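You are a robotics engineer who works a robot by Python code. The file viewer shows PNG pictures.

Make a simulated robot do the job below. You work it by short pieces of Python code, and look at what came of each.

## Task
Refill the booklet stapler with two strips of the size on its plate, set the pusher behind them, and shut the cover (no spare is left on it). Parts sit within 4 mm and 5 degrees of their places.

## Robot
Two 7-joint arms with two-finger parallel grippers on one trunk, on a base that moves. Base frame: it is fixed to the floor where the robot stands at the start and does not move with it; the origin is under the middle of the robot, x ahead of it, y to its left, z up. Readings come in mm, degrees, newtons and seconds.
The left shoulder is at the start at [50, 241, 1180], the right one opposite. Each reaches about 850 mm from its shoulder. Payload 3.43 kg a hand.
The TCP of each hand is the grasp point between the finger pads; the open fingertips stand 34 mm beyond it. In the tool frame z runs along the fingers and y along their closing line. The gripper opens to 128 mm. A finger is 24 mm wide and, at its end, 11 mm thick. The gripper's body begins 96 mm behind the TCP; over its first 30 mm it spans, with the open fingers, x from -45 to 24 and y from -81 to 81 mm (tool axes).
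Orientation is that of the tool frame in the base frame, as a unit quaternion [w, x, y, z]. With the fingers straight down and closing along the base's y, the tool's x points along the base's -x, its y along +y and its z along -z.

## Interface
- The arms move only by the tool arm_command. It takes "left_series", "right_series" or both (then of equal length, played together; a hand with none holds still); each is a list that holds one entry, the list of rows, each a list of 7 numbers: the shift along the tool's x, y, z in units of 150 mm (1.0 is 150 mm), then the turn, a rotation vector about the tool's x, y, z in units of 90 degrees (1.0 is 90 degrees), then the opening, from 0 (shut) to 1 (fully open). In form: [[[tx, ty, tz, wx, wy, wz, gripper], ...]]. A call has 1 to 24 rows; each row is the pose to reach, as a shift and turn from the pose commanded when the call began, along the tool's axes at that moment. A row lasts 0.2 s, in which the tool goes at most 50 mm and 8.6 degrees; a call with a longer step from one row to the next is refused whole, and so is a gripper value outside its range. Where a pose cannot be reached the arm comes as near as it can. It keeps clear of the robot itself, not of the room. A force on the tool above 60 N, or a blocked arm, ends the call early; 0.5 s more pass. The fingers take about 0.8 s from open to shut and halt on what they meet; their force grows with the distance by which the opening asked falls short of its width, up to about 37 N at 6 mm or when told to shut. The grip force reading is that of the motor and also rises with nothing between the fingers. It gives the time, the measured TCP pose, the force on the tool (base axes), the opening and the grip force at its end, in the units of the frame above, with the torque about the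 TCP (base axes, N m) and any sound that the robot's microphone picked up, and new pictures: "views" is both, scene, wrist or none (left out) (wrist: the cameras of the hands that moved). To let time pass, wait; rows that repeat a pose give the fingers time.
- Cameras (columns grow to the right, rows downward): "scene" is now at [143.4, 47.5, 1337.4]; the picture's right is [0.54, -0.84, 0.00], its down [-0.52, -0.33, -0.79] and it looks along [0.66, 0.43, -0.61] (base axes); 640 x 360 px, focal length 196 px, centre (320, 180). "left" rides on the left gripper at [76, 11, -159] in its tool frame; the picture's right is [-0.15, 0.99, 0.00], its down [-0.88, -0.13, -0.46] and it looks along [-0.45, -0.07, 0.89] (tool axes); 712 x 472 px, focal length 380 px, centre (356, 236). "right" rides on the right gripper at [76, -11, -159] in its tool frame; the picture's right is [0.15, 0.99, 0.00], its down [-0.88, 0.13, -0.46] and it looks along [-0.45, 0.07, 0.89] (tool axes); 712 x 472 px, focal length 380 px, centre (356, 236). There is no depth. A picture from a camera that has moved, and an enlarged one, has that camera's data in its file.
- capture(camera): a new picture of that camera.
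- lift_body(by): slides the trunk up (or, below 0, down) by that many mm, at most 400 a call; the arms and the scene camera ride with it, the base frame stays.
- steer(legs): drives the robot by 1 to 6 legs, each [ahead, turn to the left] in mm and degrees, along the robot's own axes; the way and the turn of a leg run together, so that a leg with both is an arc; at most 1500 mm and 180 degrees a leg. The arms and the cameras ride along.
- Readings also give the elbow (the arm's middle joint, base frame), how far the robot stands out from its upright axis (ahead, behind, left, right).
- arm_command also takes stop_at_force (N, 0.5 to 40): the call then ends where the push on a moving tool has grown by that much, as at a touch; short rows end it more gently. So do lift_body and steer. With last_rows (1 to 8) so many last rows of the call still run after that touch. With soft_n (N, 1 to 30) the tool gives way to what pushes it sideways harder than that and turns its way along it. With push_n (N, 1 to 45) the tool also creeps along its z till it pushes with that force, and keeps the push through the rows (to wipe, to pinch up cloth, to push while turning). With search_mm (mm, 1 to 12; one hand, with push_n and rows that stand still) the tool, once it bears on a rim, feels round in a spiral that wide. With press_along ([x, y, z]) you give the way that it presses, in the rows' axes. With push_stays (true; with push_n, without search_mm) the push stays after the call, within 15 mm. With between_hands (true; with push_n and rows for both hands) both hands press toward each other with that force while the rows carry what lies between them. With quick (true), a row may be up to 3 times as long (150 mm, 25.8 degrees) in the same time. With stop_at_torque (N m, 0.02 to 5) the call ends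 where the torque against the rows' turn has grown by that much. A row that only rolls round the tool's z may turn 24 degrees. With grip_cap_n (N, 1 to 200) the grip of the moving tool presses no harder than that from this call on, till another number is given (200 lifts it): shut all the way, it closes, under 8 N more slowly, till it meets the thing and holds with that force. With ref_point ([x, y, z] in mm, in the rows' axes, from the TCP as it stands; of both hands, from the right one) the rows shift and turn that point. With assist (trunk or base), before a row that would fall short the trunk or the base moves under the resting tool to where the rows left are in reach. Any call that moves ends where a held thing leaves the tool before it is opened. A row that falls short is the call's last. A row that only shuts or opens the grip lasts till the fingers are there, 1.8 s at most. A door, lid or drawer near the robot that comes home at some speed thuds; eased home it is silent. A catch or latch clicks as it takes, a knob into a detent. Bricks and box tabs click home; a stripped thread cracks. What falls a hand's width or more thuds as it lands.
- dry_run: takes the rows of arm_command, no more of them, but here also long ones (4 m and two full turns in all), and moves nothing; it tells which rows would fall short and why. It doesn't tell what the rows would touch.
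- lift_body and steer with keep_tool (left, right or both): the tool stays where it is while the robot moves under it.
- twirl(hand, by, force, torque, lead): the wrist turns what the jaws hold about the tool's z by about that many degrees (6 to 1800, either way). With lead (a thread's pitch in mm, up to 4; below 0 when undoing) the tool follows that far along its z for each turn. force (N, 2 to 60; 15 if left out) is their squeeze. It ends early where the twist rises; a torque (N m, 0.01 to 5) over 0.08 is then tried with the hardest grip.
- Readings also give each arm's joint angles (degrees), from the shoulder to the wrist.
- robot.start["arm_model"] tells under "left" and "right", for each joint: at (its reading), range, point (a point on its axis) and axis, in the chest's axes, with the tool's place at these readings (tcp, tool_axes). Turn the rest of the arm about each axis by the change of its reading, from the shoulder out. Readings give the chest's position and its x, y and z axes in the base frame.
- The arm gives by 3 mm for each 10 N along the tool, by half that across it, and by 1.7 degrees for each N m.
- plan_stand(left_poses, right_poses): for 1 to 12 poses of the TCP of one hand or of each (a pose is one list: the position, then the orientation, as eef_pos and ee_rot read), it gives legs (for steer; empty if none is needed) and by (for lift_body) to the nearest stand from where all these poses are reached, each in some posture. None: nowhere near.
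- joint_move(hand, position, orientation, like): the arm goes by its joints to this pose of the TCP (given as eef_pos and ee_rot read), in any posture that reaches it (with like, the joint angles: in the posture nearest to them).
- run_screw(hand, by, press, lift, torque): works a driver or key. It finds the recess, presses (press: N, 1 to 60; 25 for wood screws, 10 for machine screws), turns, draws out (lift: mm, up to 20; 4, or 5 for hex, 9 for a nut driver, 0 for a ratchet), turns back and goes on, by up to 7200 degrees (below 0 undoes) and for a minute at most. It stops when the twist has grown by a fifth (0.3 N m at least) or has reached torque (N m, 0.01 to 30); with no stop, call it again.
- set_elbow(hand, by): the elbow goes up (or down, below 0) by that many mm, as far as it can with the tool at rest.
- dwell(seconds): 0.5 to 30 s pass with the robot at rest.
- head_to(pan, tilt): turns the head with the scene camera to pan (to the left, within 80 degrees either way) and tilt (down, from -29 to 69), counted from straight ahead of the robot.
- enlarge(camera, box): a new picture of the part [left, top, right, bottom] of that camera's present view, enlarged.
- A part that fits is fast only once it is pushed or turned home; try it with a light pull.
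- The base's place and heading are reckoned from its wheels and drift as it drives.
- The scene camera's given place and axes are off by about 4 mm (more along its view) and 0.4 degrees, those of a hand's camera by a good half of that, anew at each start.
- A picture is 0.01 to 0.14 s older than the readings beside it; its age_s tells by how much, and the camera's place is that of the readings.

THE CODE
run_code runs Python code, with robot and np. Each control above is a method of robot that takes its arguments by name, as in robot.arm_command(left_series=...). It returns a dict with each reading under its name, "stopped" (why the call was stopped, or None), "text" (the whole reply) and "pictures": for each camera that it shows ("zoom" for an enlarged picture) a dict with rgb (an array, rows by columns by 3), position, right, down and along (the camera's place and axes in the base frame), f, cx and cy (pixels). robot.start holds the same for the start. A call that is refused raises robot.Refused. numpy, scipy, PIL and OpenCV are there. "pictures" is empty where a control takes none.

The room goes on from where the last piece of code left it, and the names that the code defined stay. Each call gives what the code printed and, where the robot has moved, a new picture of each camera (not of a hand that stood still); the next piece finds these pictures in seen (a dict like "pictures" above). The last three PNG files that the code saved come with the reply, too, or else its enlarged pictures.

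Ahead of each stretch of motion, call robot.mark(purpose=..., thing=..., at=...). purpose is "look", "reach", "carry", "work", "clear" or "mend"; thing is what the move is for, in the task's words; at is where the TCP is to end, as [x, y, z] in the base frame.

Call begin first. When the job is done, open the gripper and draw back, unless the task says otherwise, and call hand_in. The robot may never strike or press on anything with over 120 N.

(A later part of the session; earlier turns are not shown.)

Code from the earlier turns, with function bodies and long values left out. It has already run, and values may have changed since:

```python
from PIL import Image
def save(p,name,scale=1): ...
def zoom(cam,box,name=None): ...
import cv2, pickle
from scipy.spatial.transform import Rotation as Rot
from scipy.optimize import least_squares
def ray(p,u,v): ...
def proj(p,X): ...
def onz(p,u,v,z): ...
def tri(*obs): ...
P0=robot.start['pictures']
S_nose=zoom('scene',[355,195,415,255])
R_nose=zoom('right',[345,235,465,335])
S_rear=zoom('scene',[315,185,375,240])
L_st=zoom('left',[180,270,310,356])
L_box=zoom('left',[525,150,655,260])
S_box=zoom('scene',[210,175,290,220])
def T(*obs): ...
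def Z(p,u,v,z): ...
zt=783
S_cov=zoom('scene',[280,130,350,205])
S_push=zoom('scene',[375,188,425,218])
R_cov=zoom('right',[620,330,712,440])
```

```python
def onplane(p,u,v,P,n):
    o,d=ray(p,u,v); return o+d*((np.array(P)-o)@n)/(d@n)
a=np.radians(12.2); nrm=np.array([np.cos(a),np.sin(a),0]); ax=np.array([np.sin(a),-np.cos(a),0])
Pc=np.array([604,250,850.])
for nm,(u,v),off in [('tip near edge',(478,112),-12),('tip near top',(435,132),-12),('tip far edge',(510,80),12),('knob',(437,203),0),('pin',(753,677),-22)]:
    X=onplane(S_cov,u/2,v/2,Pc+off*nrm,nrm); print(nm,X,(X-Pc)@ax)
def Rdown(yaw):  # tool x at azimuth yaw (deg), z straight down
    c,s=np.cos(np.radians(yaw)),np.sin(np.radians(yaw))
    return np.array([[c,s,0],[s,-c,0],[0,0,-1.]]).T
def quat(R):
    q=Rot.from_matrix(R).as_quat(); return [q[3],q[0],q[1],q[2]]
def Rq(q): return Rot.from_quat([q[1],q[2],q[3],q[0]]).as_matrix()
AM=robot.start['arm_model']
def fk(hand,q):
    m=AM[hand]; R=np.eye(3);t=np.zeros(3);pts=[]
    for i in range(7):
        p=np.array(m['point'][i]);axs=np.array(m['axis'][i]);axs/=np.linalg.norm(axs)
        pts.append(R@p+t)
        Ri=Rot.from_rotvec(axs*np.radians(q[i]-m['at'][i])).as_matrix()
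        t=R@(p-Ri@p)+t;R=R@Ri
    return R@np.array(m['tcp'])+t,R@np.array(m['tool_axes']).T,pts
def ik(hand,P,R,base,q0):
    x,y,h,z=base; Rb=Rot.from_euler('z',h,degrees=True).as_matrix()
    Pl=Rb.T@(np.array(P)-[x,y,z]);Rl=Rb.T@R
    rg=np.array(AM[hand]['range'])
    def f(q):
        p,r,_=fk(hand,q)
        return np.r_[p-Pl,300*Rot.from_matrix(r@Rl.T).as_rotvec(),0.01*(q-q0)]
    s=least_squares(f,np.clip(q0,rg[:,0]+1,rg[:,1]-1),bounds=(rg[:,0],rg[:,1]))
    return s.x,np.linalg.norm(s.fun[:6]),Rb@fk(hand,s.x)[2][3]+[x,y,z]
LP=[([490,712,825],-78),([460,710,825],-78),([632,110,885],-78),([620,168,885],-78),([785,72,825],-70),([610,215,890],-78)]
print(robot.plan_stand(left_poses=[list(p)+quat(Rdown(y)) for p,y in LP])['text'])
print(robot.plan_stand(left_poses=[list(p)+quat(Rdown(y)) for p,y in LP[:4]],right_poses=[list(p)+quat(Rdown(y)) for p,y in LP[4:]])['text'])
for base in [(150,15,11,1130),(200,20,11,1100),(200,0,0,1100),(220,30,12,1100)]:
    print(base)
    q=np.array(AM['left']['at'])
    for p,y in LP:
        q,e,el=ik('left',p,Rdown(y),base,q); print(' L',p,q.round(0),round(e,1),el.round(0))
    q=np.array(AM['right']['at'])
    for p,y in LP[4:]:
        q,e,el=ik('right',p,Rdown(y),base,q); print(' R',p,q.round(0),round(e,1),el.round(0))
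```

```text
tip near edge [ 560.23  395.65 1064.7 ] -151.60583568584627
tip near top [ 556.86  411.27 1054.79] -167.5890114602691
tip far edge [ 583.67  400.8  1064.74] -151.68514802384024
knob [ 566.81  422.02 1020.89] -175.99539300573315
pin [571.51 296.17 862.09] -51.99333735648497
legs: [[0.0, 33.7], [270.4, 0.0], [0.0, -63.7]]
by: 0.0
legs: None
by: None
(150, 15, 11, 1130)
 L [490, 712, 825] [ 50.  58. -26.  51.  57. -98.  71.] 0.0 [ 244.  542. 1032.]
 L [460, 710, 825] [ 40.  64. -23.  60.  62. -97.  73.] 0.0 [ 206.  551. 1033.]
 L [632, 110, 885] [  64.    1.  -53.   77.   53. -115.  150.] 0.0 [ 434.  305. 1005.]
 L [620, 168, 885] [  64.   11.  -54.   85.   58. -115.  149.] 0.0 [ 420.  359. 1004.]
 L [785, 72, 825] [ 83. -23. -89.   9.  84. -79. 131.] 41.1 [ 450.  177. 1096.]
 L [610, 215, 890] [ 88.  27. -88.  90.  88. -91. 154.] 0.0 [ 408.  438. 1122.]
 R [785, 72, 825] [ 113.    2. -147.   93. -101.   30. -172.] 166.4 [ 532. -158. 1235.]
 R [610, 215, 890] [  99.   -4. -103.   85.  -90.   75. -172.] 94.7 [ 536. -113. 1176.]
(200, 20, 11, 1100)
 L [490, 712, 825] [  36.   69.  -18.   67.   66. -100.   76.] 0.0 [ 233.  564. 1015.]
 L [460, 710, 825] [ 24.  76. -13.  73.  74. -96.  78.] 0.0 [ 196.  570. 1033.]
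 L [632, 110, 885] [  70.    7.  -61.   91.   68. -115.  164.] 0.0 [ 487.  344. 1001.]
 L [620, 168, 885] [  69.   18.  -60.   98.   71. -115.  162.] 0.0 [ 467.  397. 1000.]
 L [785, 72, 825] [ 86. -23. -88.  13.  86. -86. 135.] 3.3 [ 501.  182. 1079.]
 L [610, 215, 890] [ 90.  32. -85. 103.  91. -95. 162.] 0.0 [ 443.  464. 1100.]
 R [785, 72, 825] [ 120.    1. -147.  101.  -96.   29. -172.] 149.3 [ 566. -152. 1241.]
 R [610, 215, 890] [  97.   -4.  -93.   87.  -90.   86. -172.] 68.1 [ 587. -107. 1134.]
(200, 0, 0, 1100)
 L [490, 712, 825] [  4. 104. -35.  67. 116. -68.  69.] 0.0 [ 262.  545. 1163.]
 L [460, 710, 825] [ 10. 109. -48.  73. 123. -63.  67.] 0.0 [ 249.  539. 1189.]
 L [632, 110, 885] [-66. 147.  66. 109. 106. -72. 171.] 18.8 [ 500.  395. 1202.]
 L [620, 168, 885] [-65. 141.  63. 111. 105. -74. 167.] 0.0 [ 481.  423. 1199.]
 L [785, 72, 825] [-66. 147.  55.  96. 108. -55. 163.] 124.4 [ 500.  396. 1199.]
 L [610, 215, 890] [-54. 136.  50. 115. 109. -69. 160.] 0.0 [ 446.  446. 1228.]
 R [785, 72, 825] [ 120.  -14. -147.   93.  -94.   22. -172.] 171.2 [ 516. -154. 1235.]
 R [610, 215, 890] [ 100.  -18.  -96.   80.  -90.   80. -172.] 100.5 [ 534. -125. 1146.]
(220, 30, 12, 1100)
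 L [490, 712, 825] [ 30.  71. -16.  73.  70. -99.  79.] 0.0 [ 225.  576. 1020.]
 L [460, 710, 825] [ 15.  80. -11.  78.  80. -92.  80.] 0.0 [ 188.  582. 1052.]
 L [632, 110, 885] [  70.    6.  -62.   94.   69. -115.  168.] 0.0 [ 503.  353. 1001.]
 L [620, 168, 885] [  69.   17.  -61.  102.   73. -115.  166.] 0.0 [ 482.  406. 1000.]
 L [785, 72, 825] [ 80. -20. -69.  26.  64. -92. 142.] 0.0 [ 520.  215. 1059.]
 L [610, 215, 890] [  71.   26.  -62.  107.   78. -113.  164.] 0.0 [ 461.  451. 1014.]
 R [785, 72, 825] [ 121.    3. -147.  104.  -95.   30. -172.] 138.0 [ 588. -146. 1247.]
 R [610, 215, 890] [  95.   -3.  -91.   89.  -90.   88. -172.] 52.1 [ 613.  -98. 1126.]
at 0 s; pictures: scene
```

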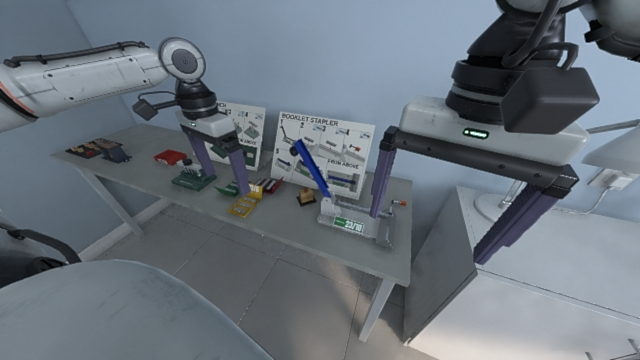

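```python
print('leg foot',onz(P0['right'],349,119,0),onz(P0['scene'],364,341,0),onz(P0['left'],238,155,0),tri((P0['right'],349,119),(P0['left'],237,154)))
print('cab corner floor',onz(P0['right'],290,143,0),onz(P0['scene'],404,343,0),tri((P0['right'],288,141),(P0['scene'],404,343),(P0['left'],168,197)))
print('cab top corner',tri((P0['right'],210,262),(P0['scene'],477,266)))
print('cab other',onz(P0['right'],38,155,50))
print('base bits',onz(P0['left'],40,30,50),onz(P0['left'],150,10,50),onz(P0['left'],40,30,200),onz(P0['left'],150,10,200))
p=zoom('left',[0,0,240,160],'z1.png')
r=robot.dry_run(left_series=[[[-0.5,1,0.5,0,0,0.85,0.3]]]); print(r['text']); print(r.keys())
```

```text
leg foot [525.11  12.93   0.  ] [526.31  11.97   0.  ] [534.62  37.79   0.  ] (array([540.14,  13.79, -61.24]), array([4.11, 4.11]))
cab corner floor [ 633.29 -175.34    0.  ] [ 634.9 -171.7    0. ] (array([ 590.39, -156.09,  142.1 ]), array([ 5.94, 10.21,  6.67]))
cab top corner (array([ 606.63, -161.81,  826.81]), array([1.95, 1.95]))
cab other [ 783.11 -996.87   50.  ]
base bits [ 113.76 -377.18   50.  ] [112.45 -64.54  50.  ] [ 133.12 -269.3   200.  ] [131.98   3.26 200.  ]
every row is in reach
dict_keys(['stopped', 'text', 'every row is in reach', 'pictures'])
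at 0 s; pictures: scene, z1.png
```

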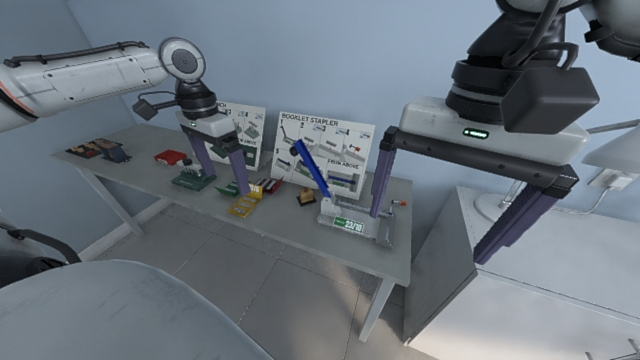

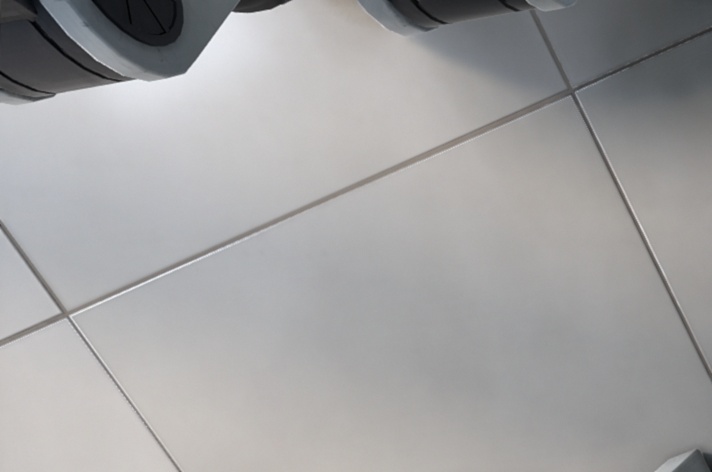

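```python
base=(189,42,25,1181)
q=np.array(AM['left']['at'])
for p,y in [([490,712,825],102),([420,400,950],102),([632,110,885],102),([620,168,885],102)]:
    q,e,el=ik('left',p,Rdown(y),base,q); print(' L',p,q.round(0),round(e,1),el.round(0))
q=np.array(AM['right']['at'])
for p,y in [([650,-130,1050],130),([785,72,825],110),([610,215,890],102)]:
    q,e,el=ik('right',p,Rdown(y),base,q); print(' R',p,q.round(0),round(e,1),el.round(0))
robot.mark(purpose='reach',thing='strip of 23/10 staples',at=[307,595,1060])
r=robot.steer(legs=[[195,25]]); print(r['text']); last=r
```

```text
L [490, 712, 825] [  59.   44.  -47.   49.   60.  -90. -106.] 0.0 [ 234.  554. 1072.]
 L [420, 400, 950] [  54.   50.  -47.  126.   79. -114.  -38.] 0.0 [ 197.  564. 1069.]
 L [632, 110, 885] [  66.  -13.  -70.   67.   58. -102.  -31.] 0.0 [ 420.  316. 1068.]
 L [620, 168, 885] [  65.   -3.  -69.   76.   59. -104.  -32.] 0.0 [ 404.  367. 1057.]
 R [650, -130, 1050] [106.  79. -86. 122. -77. 105. -60.] 0.0 [ 533. -395. 1205.]
 R [785, 72, 825] [ 80.  33. -96.  72. -94.  76. -45.] 0.0 [ 642. -183. 1133.]
 R [610, 215, 890] [ 86.  15. -94.  89. -94.  84.  -3.] 0.0 [ 637.  -83. 1156.]
clock: 2.0
left_eef_pos: [305.1, 594.2, 1060.7]
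left_ee_rot: [0.0, -0.218, 0.976, 0.0]
left_force: [0.5, 0.4, -0.2]
left_ft_torque: [-0.01, 0.01, -0.04]
left_grip_width: 128.1
left_grip_force: 0.0
left_joint angles: [9.0, 102.5, 4.3, 111.1, 106.4, -97.8, 21.7]
left_elbow: [13.6, 559.0, 1250.9]
right_eef_pos: [518.3, 213.7, 1139.2]
right_ee_rot: [0.0, -0.218, 0.976, 0.0]
right_force: [-0.3, -0.2, 0.0]
right_ft_torque: [0.02, 0.04, 0.0]
right_grip_width: 127.9
right_grip_force: 0.1
right_joint angles: [112.0, 9.5, -79.2, 91.1, -67.4, 103.1, -93.7]
right_elbow: [608.7, -64.3, 1298.4]
trunk travel left (down, up): [-351.0, 50.0]
robot x, y, heading: [186.2, 37.8, 25.3]
stands out: [417.0, 280.0, 609.0, 330.0]
chest position: [188.9, 40.7, 1178.8]
chest axes: [[0.9052, 0.4251, 0.0001], [-0.4251, 0.9052, -0.0001], [-0.0001, 0.0001, 1.0]]
head pan, tilt: [32.9, 37.9]
at 2 s; pictures: scene, right, left
```

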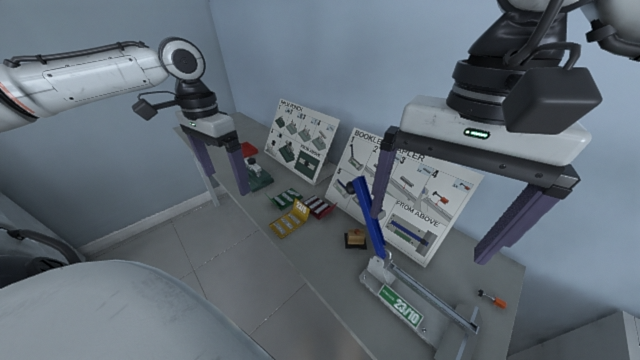

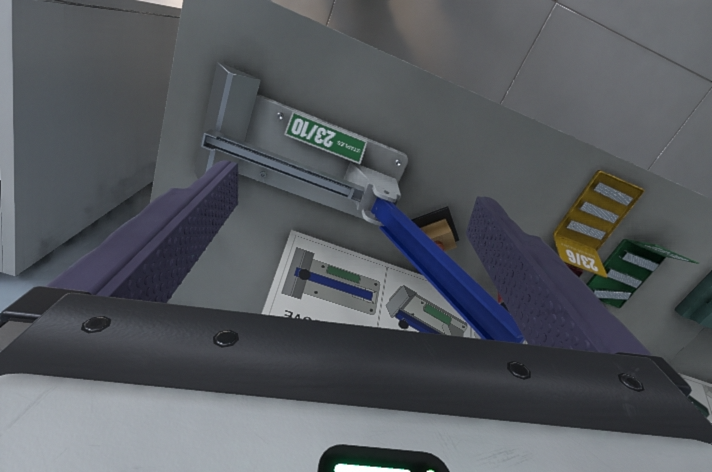

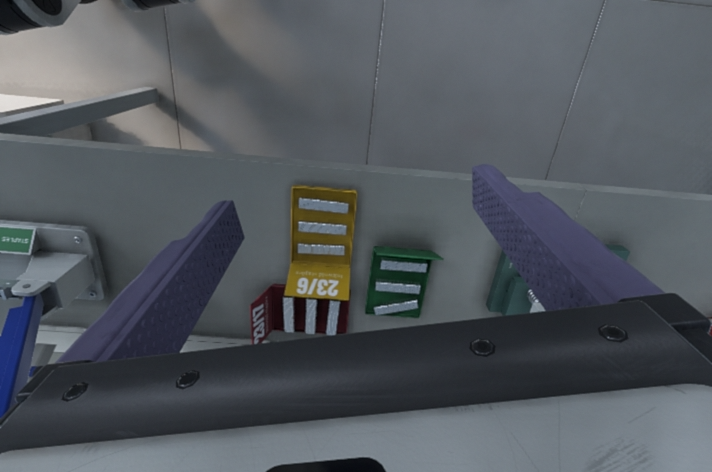

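```python
P1=dict(seen); st1=last
L1_box=zoom('left',[345,240,463,320]); save(L1_box,'z1.png',2)
R1_box=zoom('right',[582,232,700,311]); save(R1_box,'z2.png',2)
S1_box=zoom('scene',[255,182,345,242]); save(S1_box,'z3.png',2)
print(L1_box['f'],R1_box['f'],S1_box['f'])
```

```text
2242.2 2270.6 1176.9
at 2 s; pictures: z1.png, z2.png, z3.png
```

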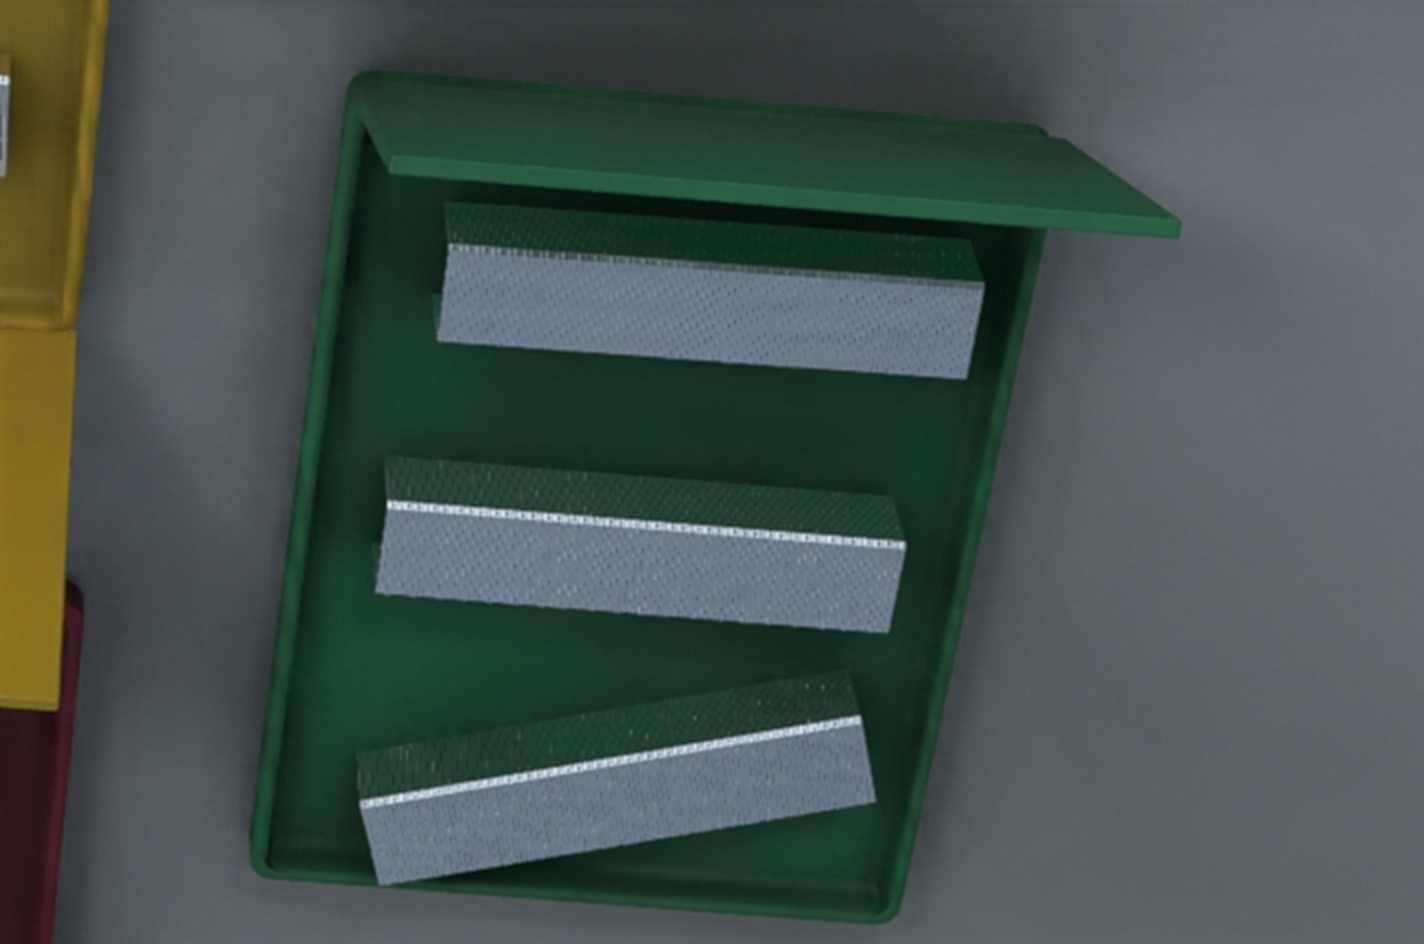

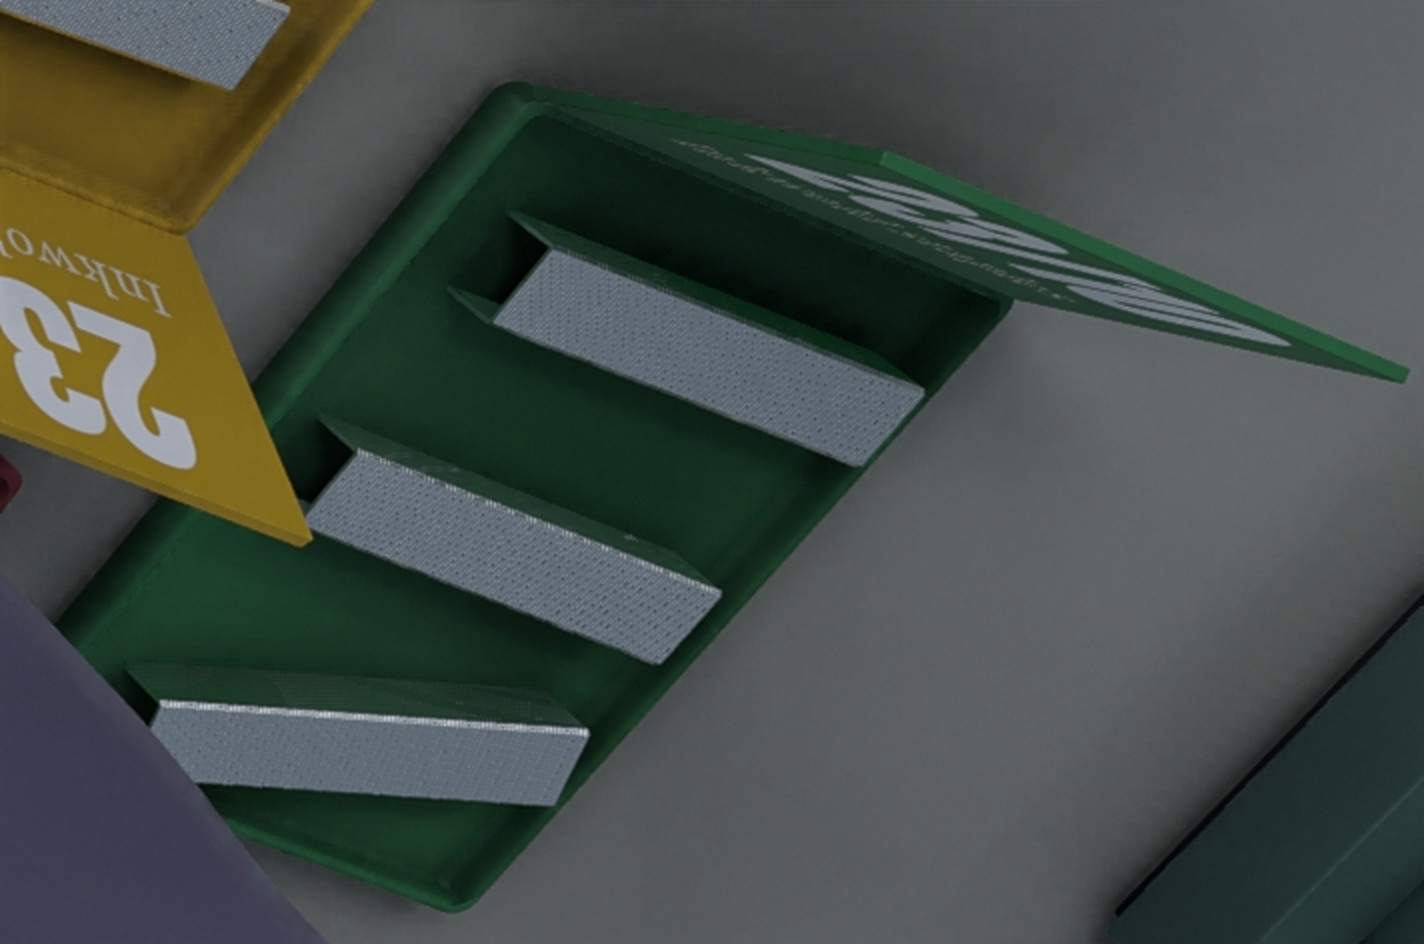

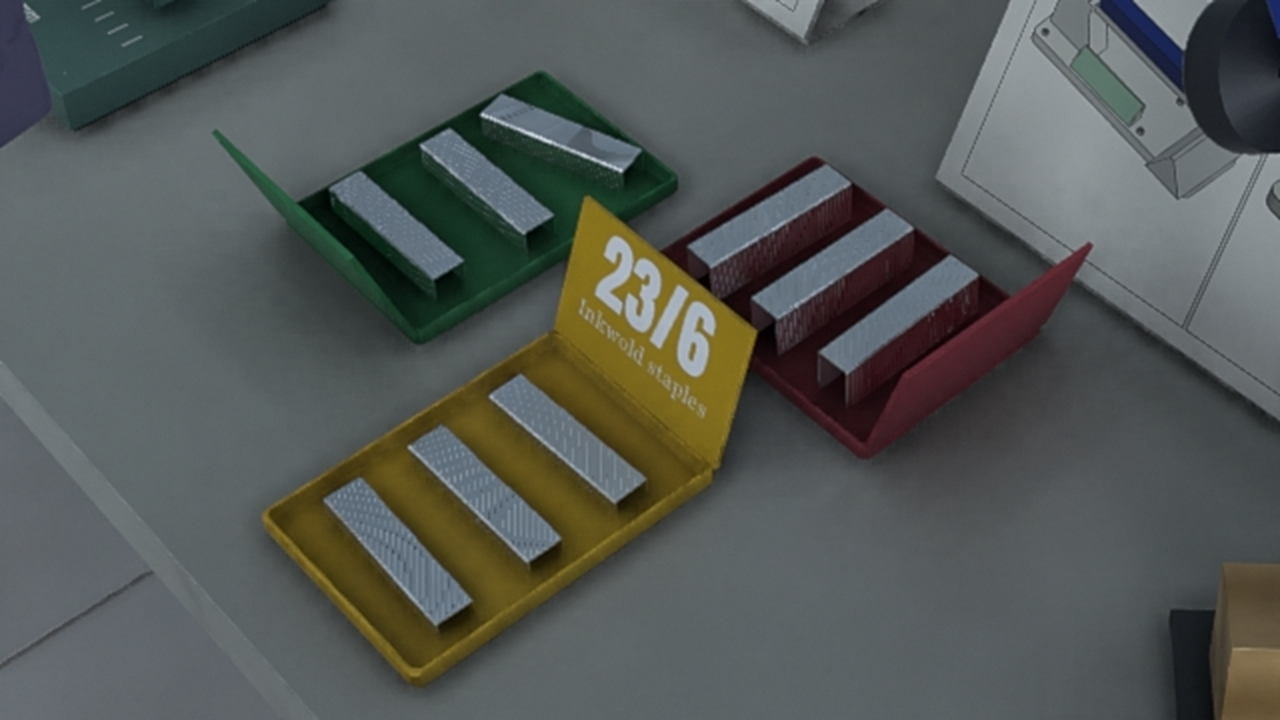

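```python
R1_nose=zoom('right',[190,100,308,179]); save(R1_nose,'z1.png',2)
R1_rear=zoom('right',[300,148,418,227]); save(R1_rear,'z2.png',2)
L1_st=zoom('left',[0,215,135,305]); save(L1_st,'z3.png',2)
```

```text
at 2 s; pictures: z1.png, z2.png, z3.png
```

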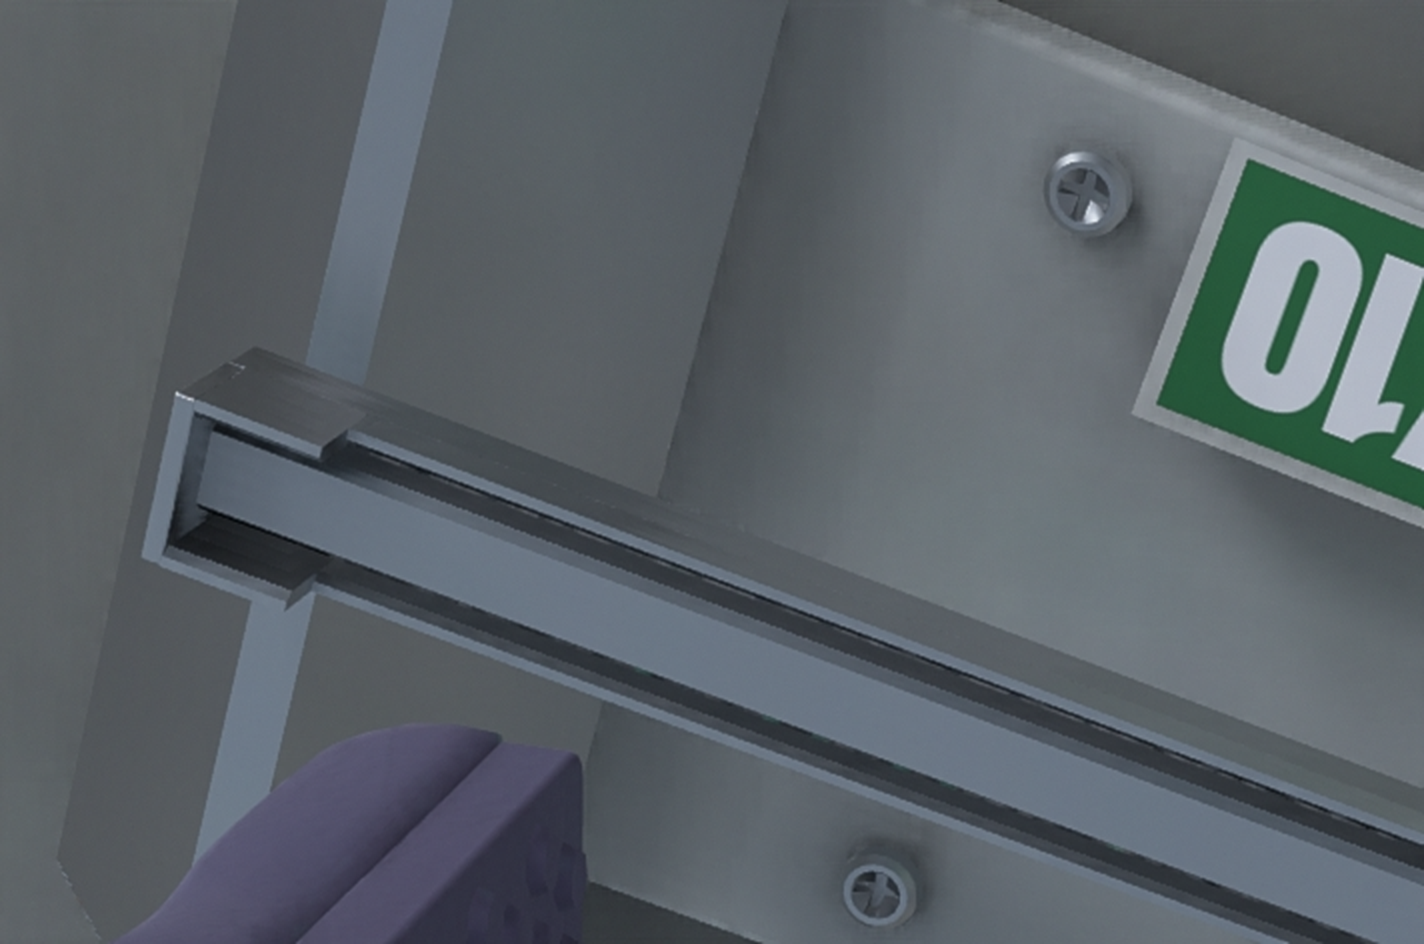

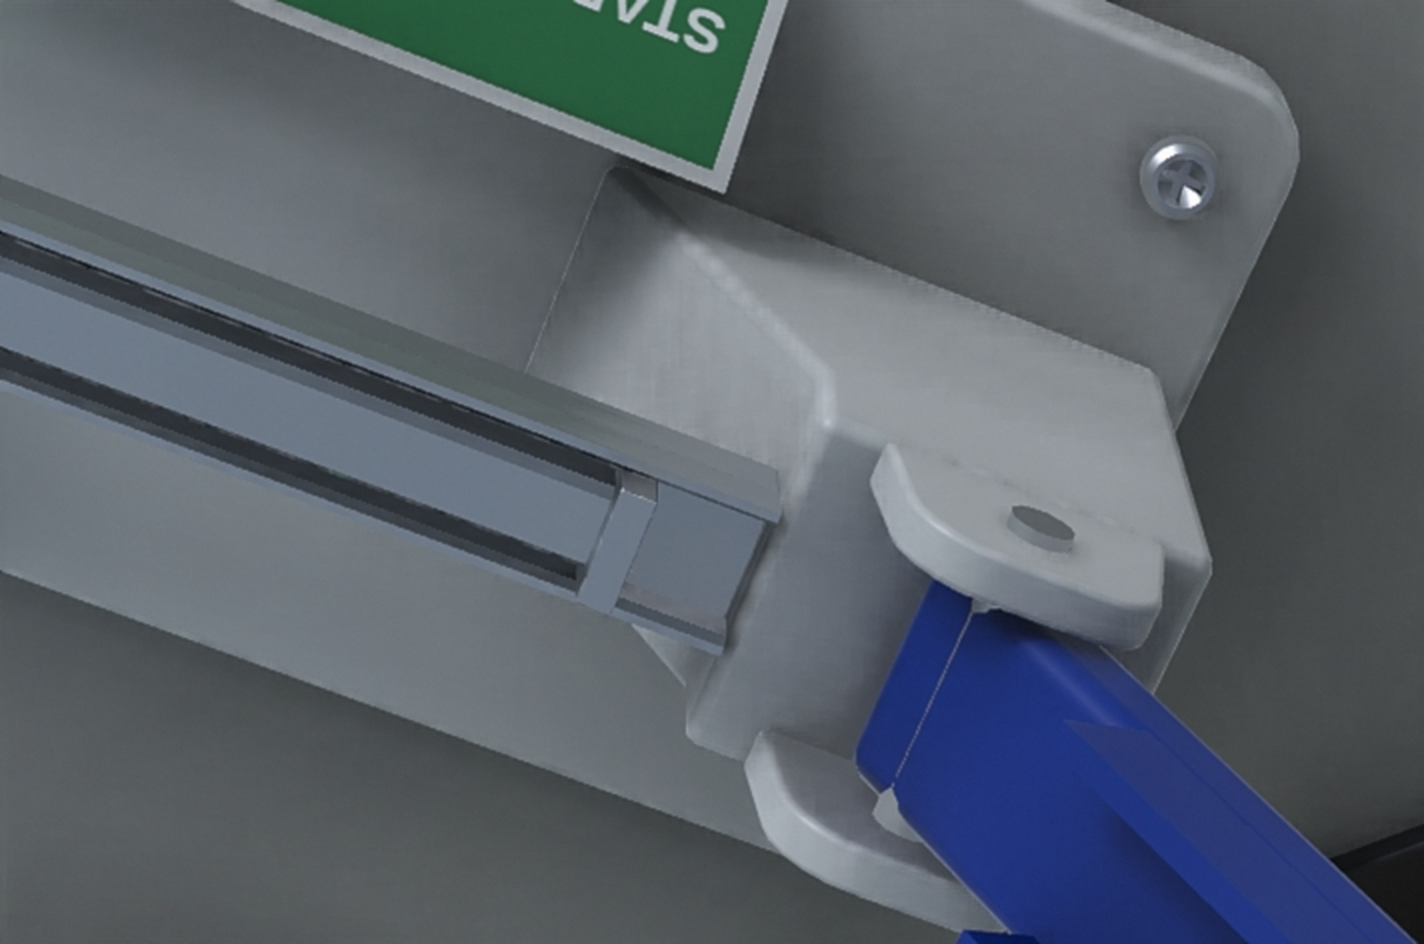

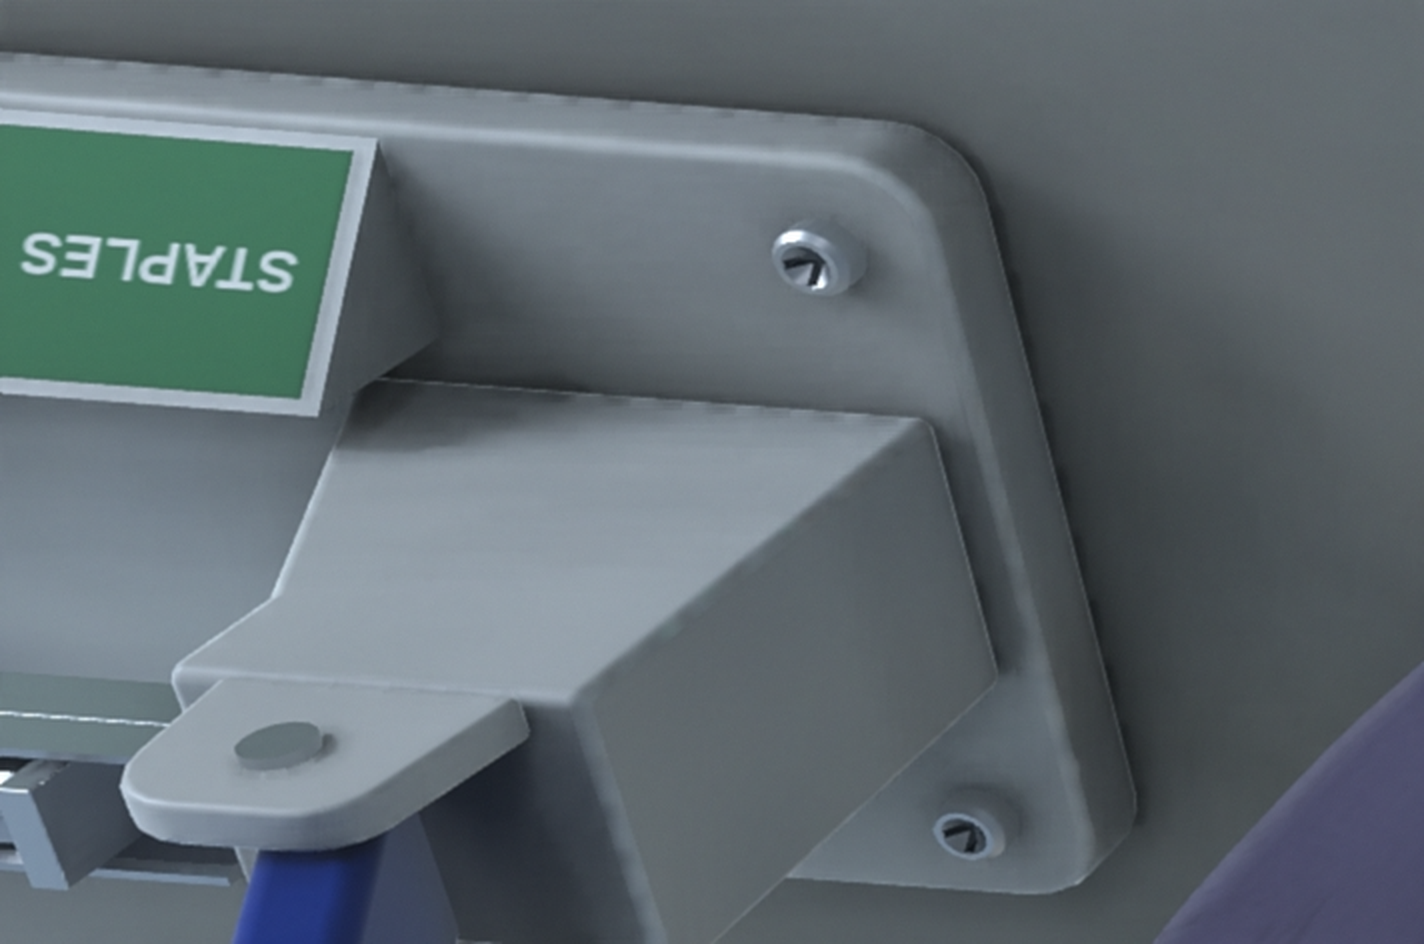

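```python
S1_nose=zoom('scene',[410,283,516,343]); save(S1_nose,'z1.png',2)
S1_rear=zoom('scene',[340,245,446,305]); save(S1_rear,'z2.png',2)
S1_plac=zoom('scene',[370,135,490,215]); save(S1_plac,'z3.png',2)
```

```text
at 2 s; pictures: z1.png, z2.png, z3.png
```

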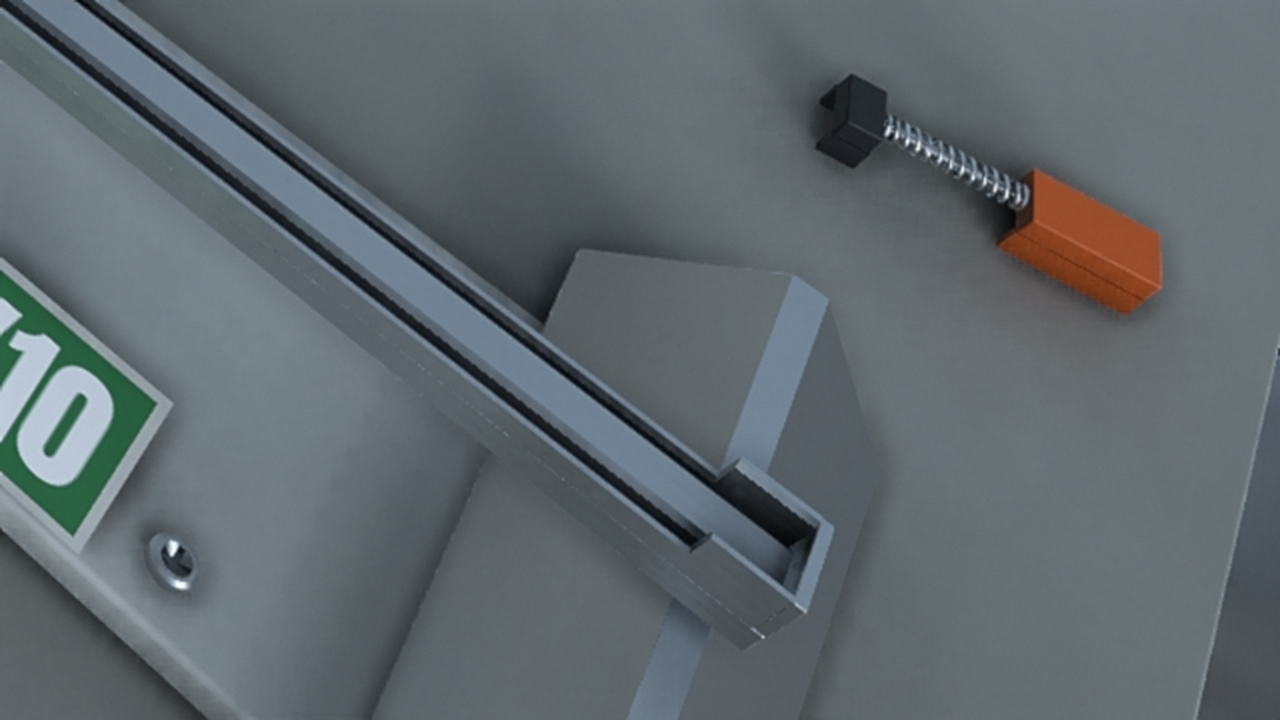

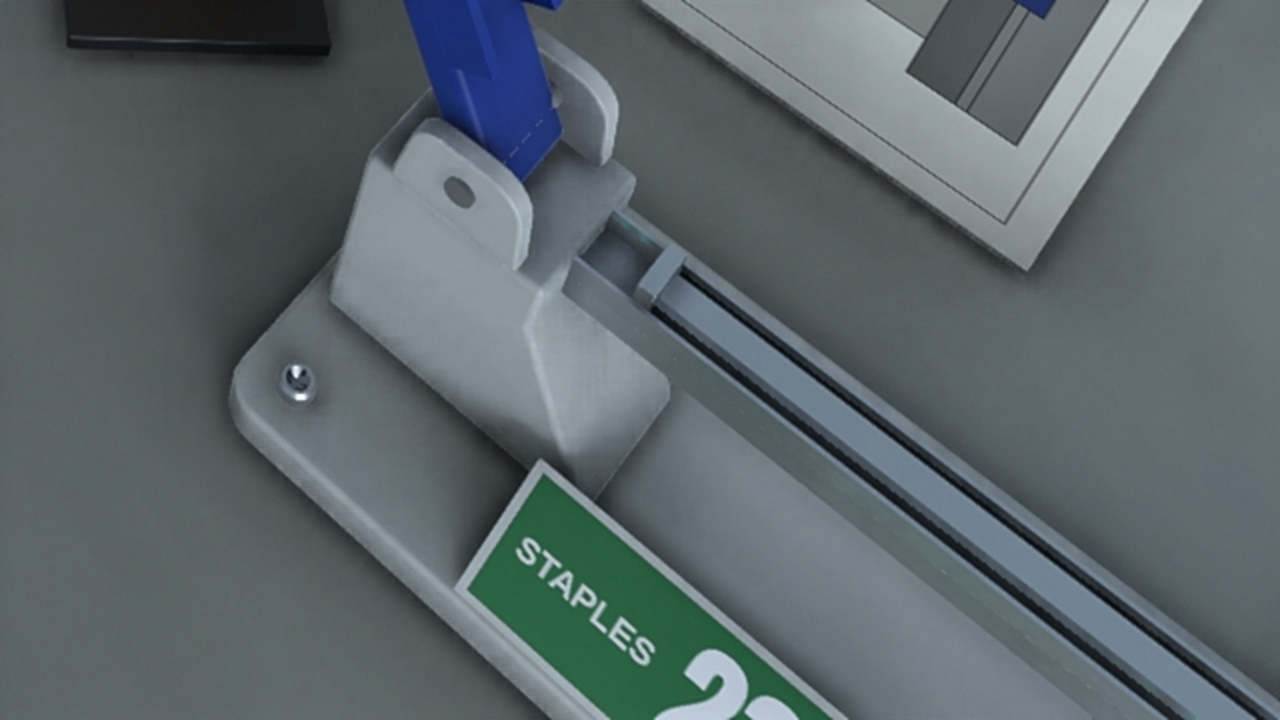

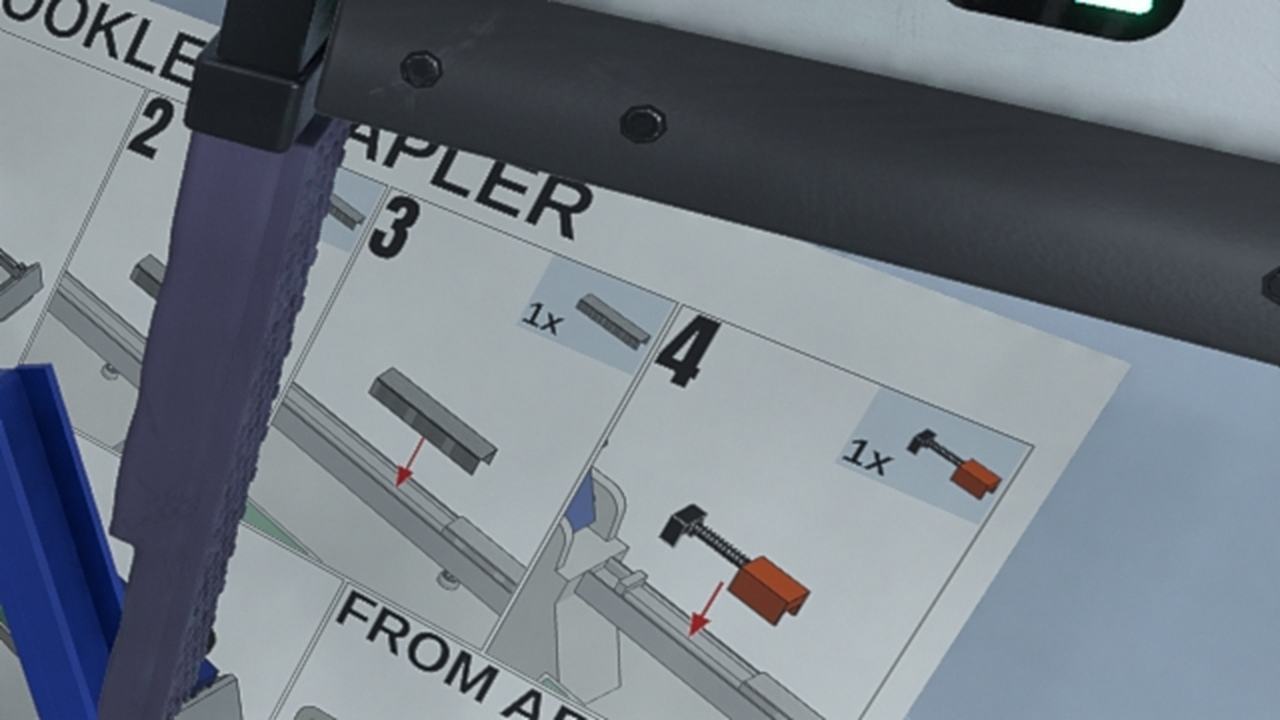

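```python
src=np.float32([[880,166],[1404,382],[1012,300],[540,100]])/2
Hm=cv2.getPerspectiveTransform(src,np.float32([[0,0],[600,0],[600,400],[0,400]]))
Image.fromarray(cv2.warpPerspective(R1_box['rgb'].astype(np.uint8),Hm,(600,400),flags=cv2.INTER_CUBIC)).save('z1.png')
OBS=[]  # (name, cam, viewid, picture, u, v)
def add(cam,view,p,pts,sc=2):
    for n,(u,v) in pts.items(): OBS.append((n,cam,view,p,u/sc,v/sc))
add('scene','S0',S_rear,{'scrRN':(321,429),'plRL':(481,518),'plRU':(515,399),'pin':(401,203),'plFU':(894,509),'plFL':(864,634),'scrFN':(923,611)})
add('scene','S0',S_nose,{'sadTop':(660,533),'sadLow':(735,645),'noseF':(738,214),'noseN':(733,259)})
add('scene','S0',S_box,{'g2NL':(312,156),'g2FL':(343,129),'g1FL':(243,202),'g3NL':(378,106)})
add('scene','S0',S_push,{'poRF':(652,305),'poFF':(787,321),'poRNb':(639,413),'poFNb':(776,432),'pbRF':(446,278),'pbRNb':(432,385),'pbFNb':(477,390)})
add('left','L0',L_st,{'scrRN':(943,250),'plRL':(554,278),'plRU':(611,539),'pin':(778,804),'scrRF':(1224,741)})
add('left','L0',L_box,{'g2NL':(860,515),'g2FL':(866,590),'g1FL':(876,365),'g1NL':(869,286),'g3NL':(861,665),'g3FL':(893,725),'g1NR':(423,426)})
add('right','R0',R_nose,{'scrFN':(793,231),'sadTop':(413,179),'sadLow':(238,77),'noseF':(413,766),'noseN':(408,678),'plFL':(871,161),'plFU':(887,367)})
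add('left','L1',L1_box,{'g1NR':(448,246),'g1FR':(437,342),'g1NL':(984,284),'g1FL':(967,379),'g2NR':(387,503),'g2FR':(376,593),'g2NL':(906,544),'g2FL':(889,633),'g3NR':(360,803),'g3FR':(381,886),'g3NL':(861,718),'g3FL':(876,801),'g1NRb':(447,202),'g1NLb':(968,239),'g2NRb':(387,456),'g2NLb':(892,496)})
add('right','R1',R1_box,{'g1NR':(552,248),'g1FR':(493,323),'g1NL':(925,392),'g1FL':(860,467),'g2NR':(359,450),'g2NL':(722,593),'g2FL':(659,665),'g3NR':(160,702),'g3NL':(590,731),'g3FL':(555,806),'g1NRb':(509,212),'g2NRb':(319,416)})
add('scene','S1',S1_box,{'g1NR':(433,281),'g1FR':(463,261),'g1NL':(329,189),'g1FL':(360,171),'g2NR':(525,236),'g2FR':(553,216),'g2NL':(420,146),'g2FL':(450,128),'g3NL':(481,115),'g3FL':(503,94),'g3NR':(622,174),'g3FR':(641,150)})
add('right','R1',R1_nose,{'scrFN':(1082,196),'scrFF':(875,895),'noseF':(142,556),'noseN':(176,394),'plFL':(1236,139),'plFU':(1132,412),'cheekN':(323,447),'cheekF':(285,609)})
add('right','R1',R1_rear,{'scrRN':(1181,183),'plRU':(724,192),'pin':(1041,524),'postFF':(578,601),'postRF':(609,614),'postRN':(656,502),'postFN':(624,488)})
add('left','L1',L1_st,{'scrRN':(805,267),'scrRF':(963,835),'plRL':(377,139),'plRU':(318,415),'pin':(278,742),'postRF':(68,890),'postFF':(36,887),'postRN':(30,792)})
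add('scene','S1',S1_nose,{'scrFN':(175,560),'plFU':(173,404),'plFL':(79,552),'noseF':(834,526),'noseN':(806,612),'cheekN':(706,541),'cheekF':(743,458),'poRF':(1035,169),'poFF':(1160,234),'poRNb':(996,245),'poFNb':(1124,314),'poFN':(1162,288),'poRN':(1033,221),'pbRF':(851,74),'pbRNb':(815,148),'pbFNb':(852,168)})
add('scene','S1',S1_rear,{'scrRN':(297,378),'plRL':(455,588),'plRU':(541,458),'pin':(459,192),'postFF':(686,253),'postRF':(671,243)})
def corr(p,cam,view,sol):
    """picture with corrected pose"""
    Rm=np.array([p['right'],p['down'],p['along']],float).T; t=np.array(p['position'],float)
    c=sol['cam'][cam]
    t=t+Rm@c[:3]; Rm=Rm@Rot.from_rotvec(np.radians(c[3:])).as_matrix()
    if view in sol['view']:
        w=sol['view'][view]; t=t+w[:3]; Rm=Rot.from_rotvec(np.radians(w[3:])).as_matrix()@Rm
    if view in('S0','L0','R0'):
        d=sol['drift']; Rd=Rot.from_euler('z',d[3],degrees=True).as_matrix(); t=Rd@t+d[:3]; Rm=Rd@Rm
    q=dict(p); q.update(position=t,right=Rm[:,0],down=Rm[:,1],along=Rm[:,2]); return q
EXTRA=[]
def BA(verbose=True):
    from collections import Counter
    cnt=Counter(); 
    for n in set(o[0] for o in OBS): cnt[n]=len(set(o[2] for o in OBS if o[0]==n))
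    obs=[o for o in OBS if cnt[o[0]]>1]
    names=sorted(set(o[0] for o in obs)); views=sorted(set(o[2] for o in obs)); cams=['scene','left','right']
    X0=[tri(*[(o[3],o[4],o[5]) for o in obs if o[0]==n])[0] for n in names]
    groups={}
    for o in obs: groups.setdefault(id(o[3]),[]).append(o)
    def unpack(x):
        s={'cam':{c:x[6*i:6*i+6] for i,c in enumerate(cams)},'drift':x[18:22]}
        s['view']={v:x[22+6*i:28+6*i] for i,v in enumerate(views)}
        k=22+6*len(views); s['X']={n:x[k+3*i:k+3*i+3] for i,n in enumerate(names)}; return s
    def f(x):
        s=unpack(x);r=[]
        for g in groups.values():
            q=corr(g[0][3],g[0][1],g[0][2],s)
            r.append(((proj(q,[s['X'][o[0]] for o in g])-[[o[4],o[5]] for o in g])/0.8).ravel())
        for c in cams:
            k=1 if c=='scene' else .6
            r.append(s['cam'][c]/(k*np.array([2.5,2.5,4,.25,.25,.25])))
        r.append(s['drift']/[4,4,1,.5])
        for v in views: r.append(s['view'][v]/[.3,.3,.3,.04,.04,.04])
        for e in EXTRA: r.append(np.atleast_1d(e(s)))
        return np.concatenate(r)
    x0=np.r_[np.zeros(22+6*len(views)),np.ravel(X0)]
    so=least_squares(f,x0,loss='soft_l1',f_scale=2,x_scale='jac'); s=unpack(so.x)
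    oo=[o for g in groups.values() for o in g]; rr=so.fun[:2*len(oo)].reshape(-1,2)*.8
    C=np.linalg.inv(so.jac.T@so.jac); s['sd']=unpack(np.sqrt(np.diag(C)))
    if verbose:
        print('rms px',np.sqrt((rr**2).mean()),[(o[0],o[2],r_.round(1)) for o,r_ in zip(oo,rr) if np.linalg.norm(r_)>2])
        print(s['cam'],s['drift']); print(s['view'])
    return s
EXTRA+= [lambda s:(np.array([s['X'][n][2] for n in ('g1NR','g1FR','g1FL','g2NR','g2NL','g2FL','g3NR','g3NL','g3FL')])-s['X']['g1NL'][2])/0.3,
 lambda s:(np.array([s['X'][n][2] for n in ('scrRF','scrFN')])-s['X']['scrRN'][2])/0.3,
 lambda s:(s['X']['plRL'][2]-s['X']['plFL'][2])/0.1, lambda s:(s['X']['plRU'][2]-s['X']['plFU'][2])/0.1]
sol=BA()
for n,X in sol['X'].items(): print(n,X,sol['sd']['X'][n])
```

```text
rms px 0.37001872541101133 [('pin', 'L0', array([-0. ,  2.2]))]
{'scene': array([ 2.68,  0.87, -2.01,  0.12,  0.05, -0.22]), 'left': array([-0.21, -1.14,  0.89,  0.13, -0.09, -0.06]), 'right': array([ 0.97,  1.28, -1.  ,  0.01, -0.01,  0.17])} [ 0.5  -0.84  0.56  0.17]
{'L0': array([ 0.12, -0.16,  0.16, -0.03, -0.02, -0.  ]), 'L1': array([-0.21,  0.07, -0.19,  0.01,  0.04,  0.01]), 'R0': array([-0.04,  0.26, -0.06,  0.04,  0.01,  0.02]), 'R1': array([ 0.15, -0.16,  0.09, -0.03, -0.02, -0.03]), 'S0': array([-0.08, -0.09, -0.05, -0.01,  0.02, -0.  ]), 'S1': array([ 0.05,  0.08,  0.04,  0.02, -0.02,  0.01])}
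cheekF [639.14  95.94 863.15] [2.21 1.91 2.85]
cheekN [623.48  92.4  860.9 ] [2.13 1.92 2.82]
g1FL [463.55 738.33 793.02] [1.75 2.36 2.88]
g1FR [475.89 679.87 793.22] [1.74 2.09 2.85]
g1NL [451.49 735.57 793.  ] [1.71 2.34 2.86]
g1NR [464.11 677.24 792.9 ] [1.7  2.08 2.85]
g1NRb [463.96 677.61 783.41] [1.71 2.09 2.89]
g2FL [498.52 742.4  793.04] [1.84 2.39 2.87]
g2FR [510.14 683.88 793.34] [1.9  2.13 2.94]
g2NL [486.36 739.76 793.  ] [1.81 2.37 2.87]
g2NR [498.21 681.27 792.96] [1.79 2.11 2.85]
g2NRb [498.21 681.81 783.49] [1.8  2.12 2.89]
g3FL [521.46 749.65 793.13] [1.92 2.43 2.87]
g3FR [550.09 697.58 793.43] [2.05 2.21 2.96]
g3NL [510.73 743.58 793.  ] [1.88 2.4  2.87]
g3NR [539.65 691.49 792.77] [1.93 2.17 2.85]
noseF [641.55  82.65 864.13] [2.15 1.95 2.59]
noseN [625.63  79.08 863.47] [2.08 1.95 2.58]
pbFNb [775.54 103.43 780.53] [3.34 2.02 3.41]
pbRF [784.86 114.23 793.26] [3.41 1.99 3.38]
pbRNb [772.53 109.94 780.73] [3.32 2.   3.41]
pin [567.83 291.   868.13] [1.8  1.36 2.49]
plFL [565.45 148.11 792.85] [1.9  1.72 2.84]
plFU [591.52 153.5  812.59] [1.97 1.71 2.75]
plRL [544.46 249.37 792.84] [1.81 1.47 2.84]
plRU [570.43 254.86 812.58] [1.87 1.45 2.75]
poFF [805.92  63.72 793.1 ] [3.5  2.19 3.34]
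poFNb [794.06  58.98 779.78] [3.42 2.21 3.38]
poRF [798.23  83.55 792.51] [3.47 2.11 3.36]
poRNb [786.38  79.33 779.33] [3.39 2.12 3.4 ]
postFF [602.97 258.04 861.18] [1.95 1.43 2.56]
postRF [602.34 261.42 861.21] [1.94 1.43 2.56]
postRN [589.51 258.8  861.1 ] [1.89 1.42 2.55]
sadLow [564.78  43.95 793.29] [2.48 2.11 3.84]
sadTop [559.78  69.98 827.95] [2.41 2.   3.64]
scrFN [578.59 137.51 796.43] [1.94 1.76 2.8 ]
scrRF [626.45 317.22 796.71] [2.12 1.43 2.8 ]
scrRN [544.68 300.19 796.69] [1.78 1.39 2.79]
at 2 s; pictures: z1.png
```

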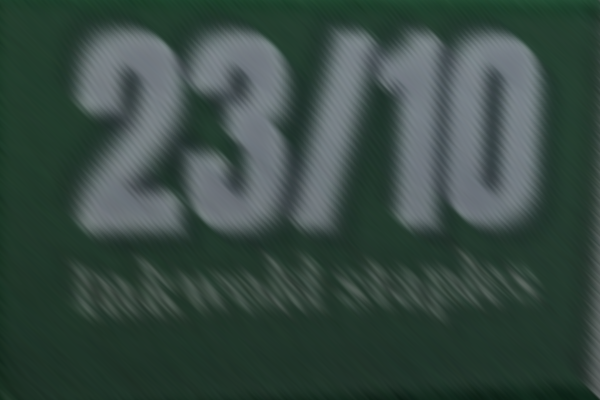

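```python
La=zoom('left',[165,185,283,264]); Lb=zoom('left',[440,150,558,229])
Ra=zoom('right',[160,145,278,224]); Rb=zoom('right',[440,180,558,259])
im=np.vstack([np.hstack([La['rgb'],Lb['rgb']]),np.hstack([Ra['rgb'],Rb['rgb']])]); Image.fromarray(im.astype(np.uint8)).save('z1.png')
Sf=zoom('scene',[440,190,570,270]); save(Sf,'z2.png',2)
Sg=zoom('scene',[170,125,290,200]); save(Sg,'z3.png',2)
```

```text
at 2 s; pictures: z1.png, z2.png, z3.png
```

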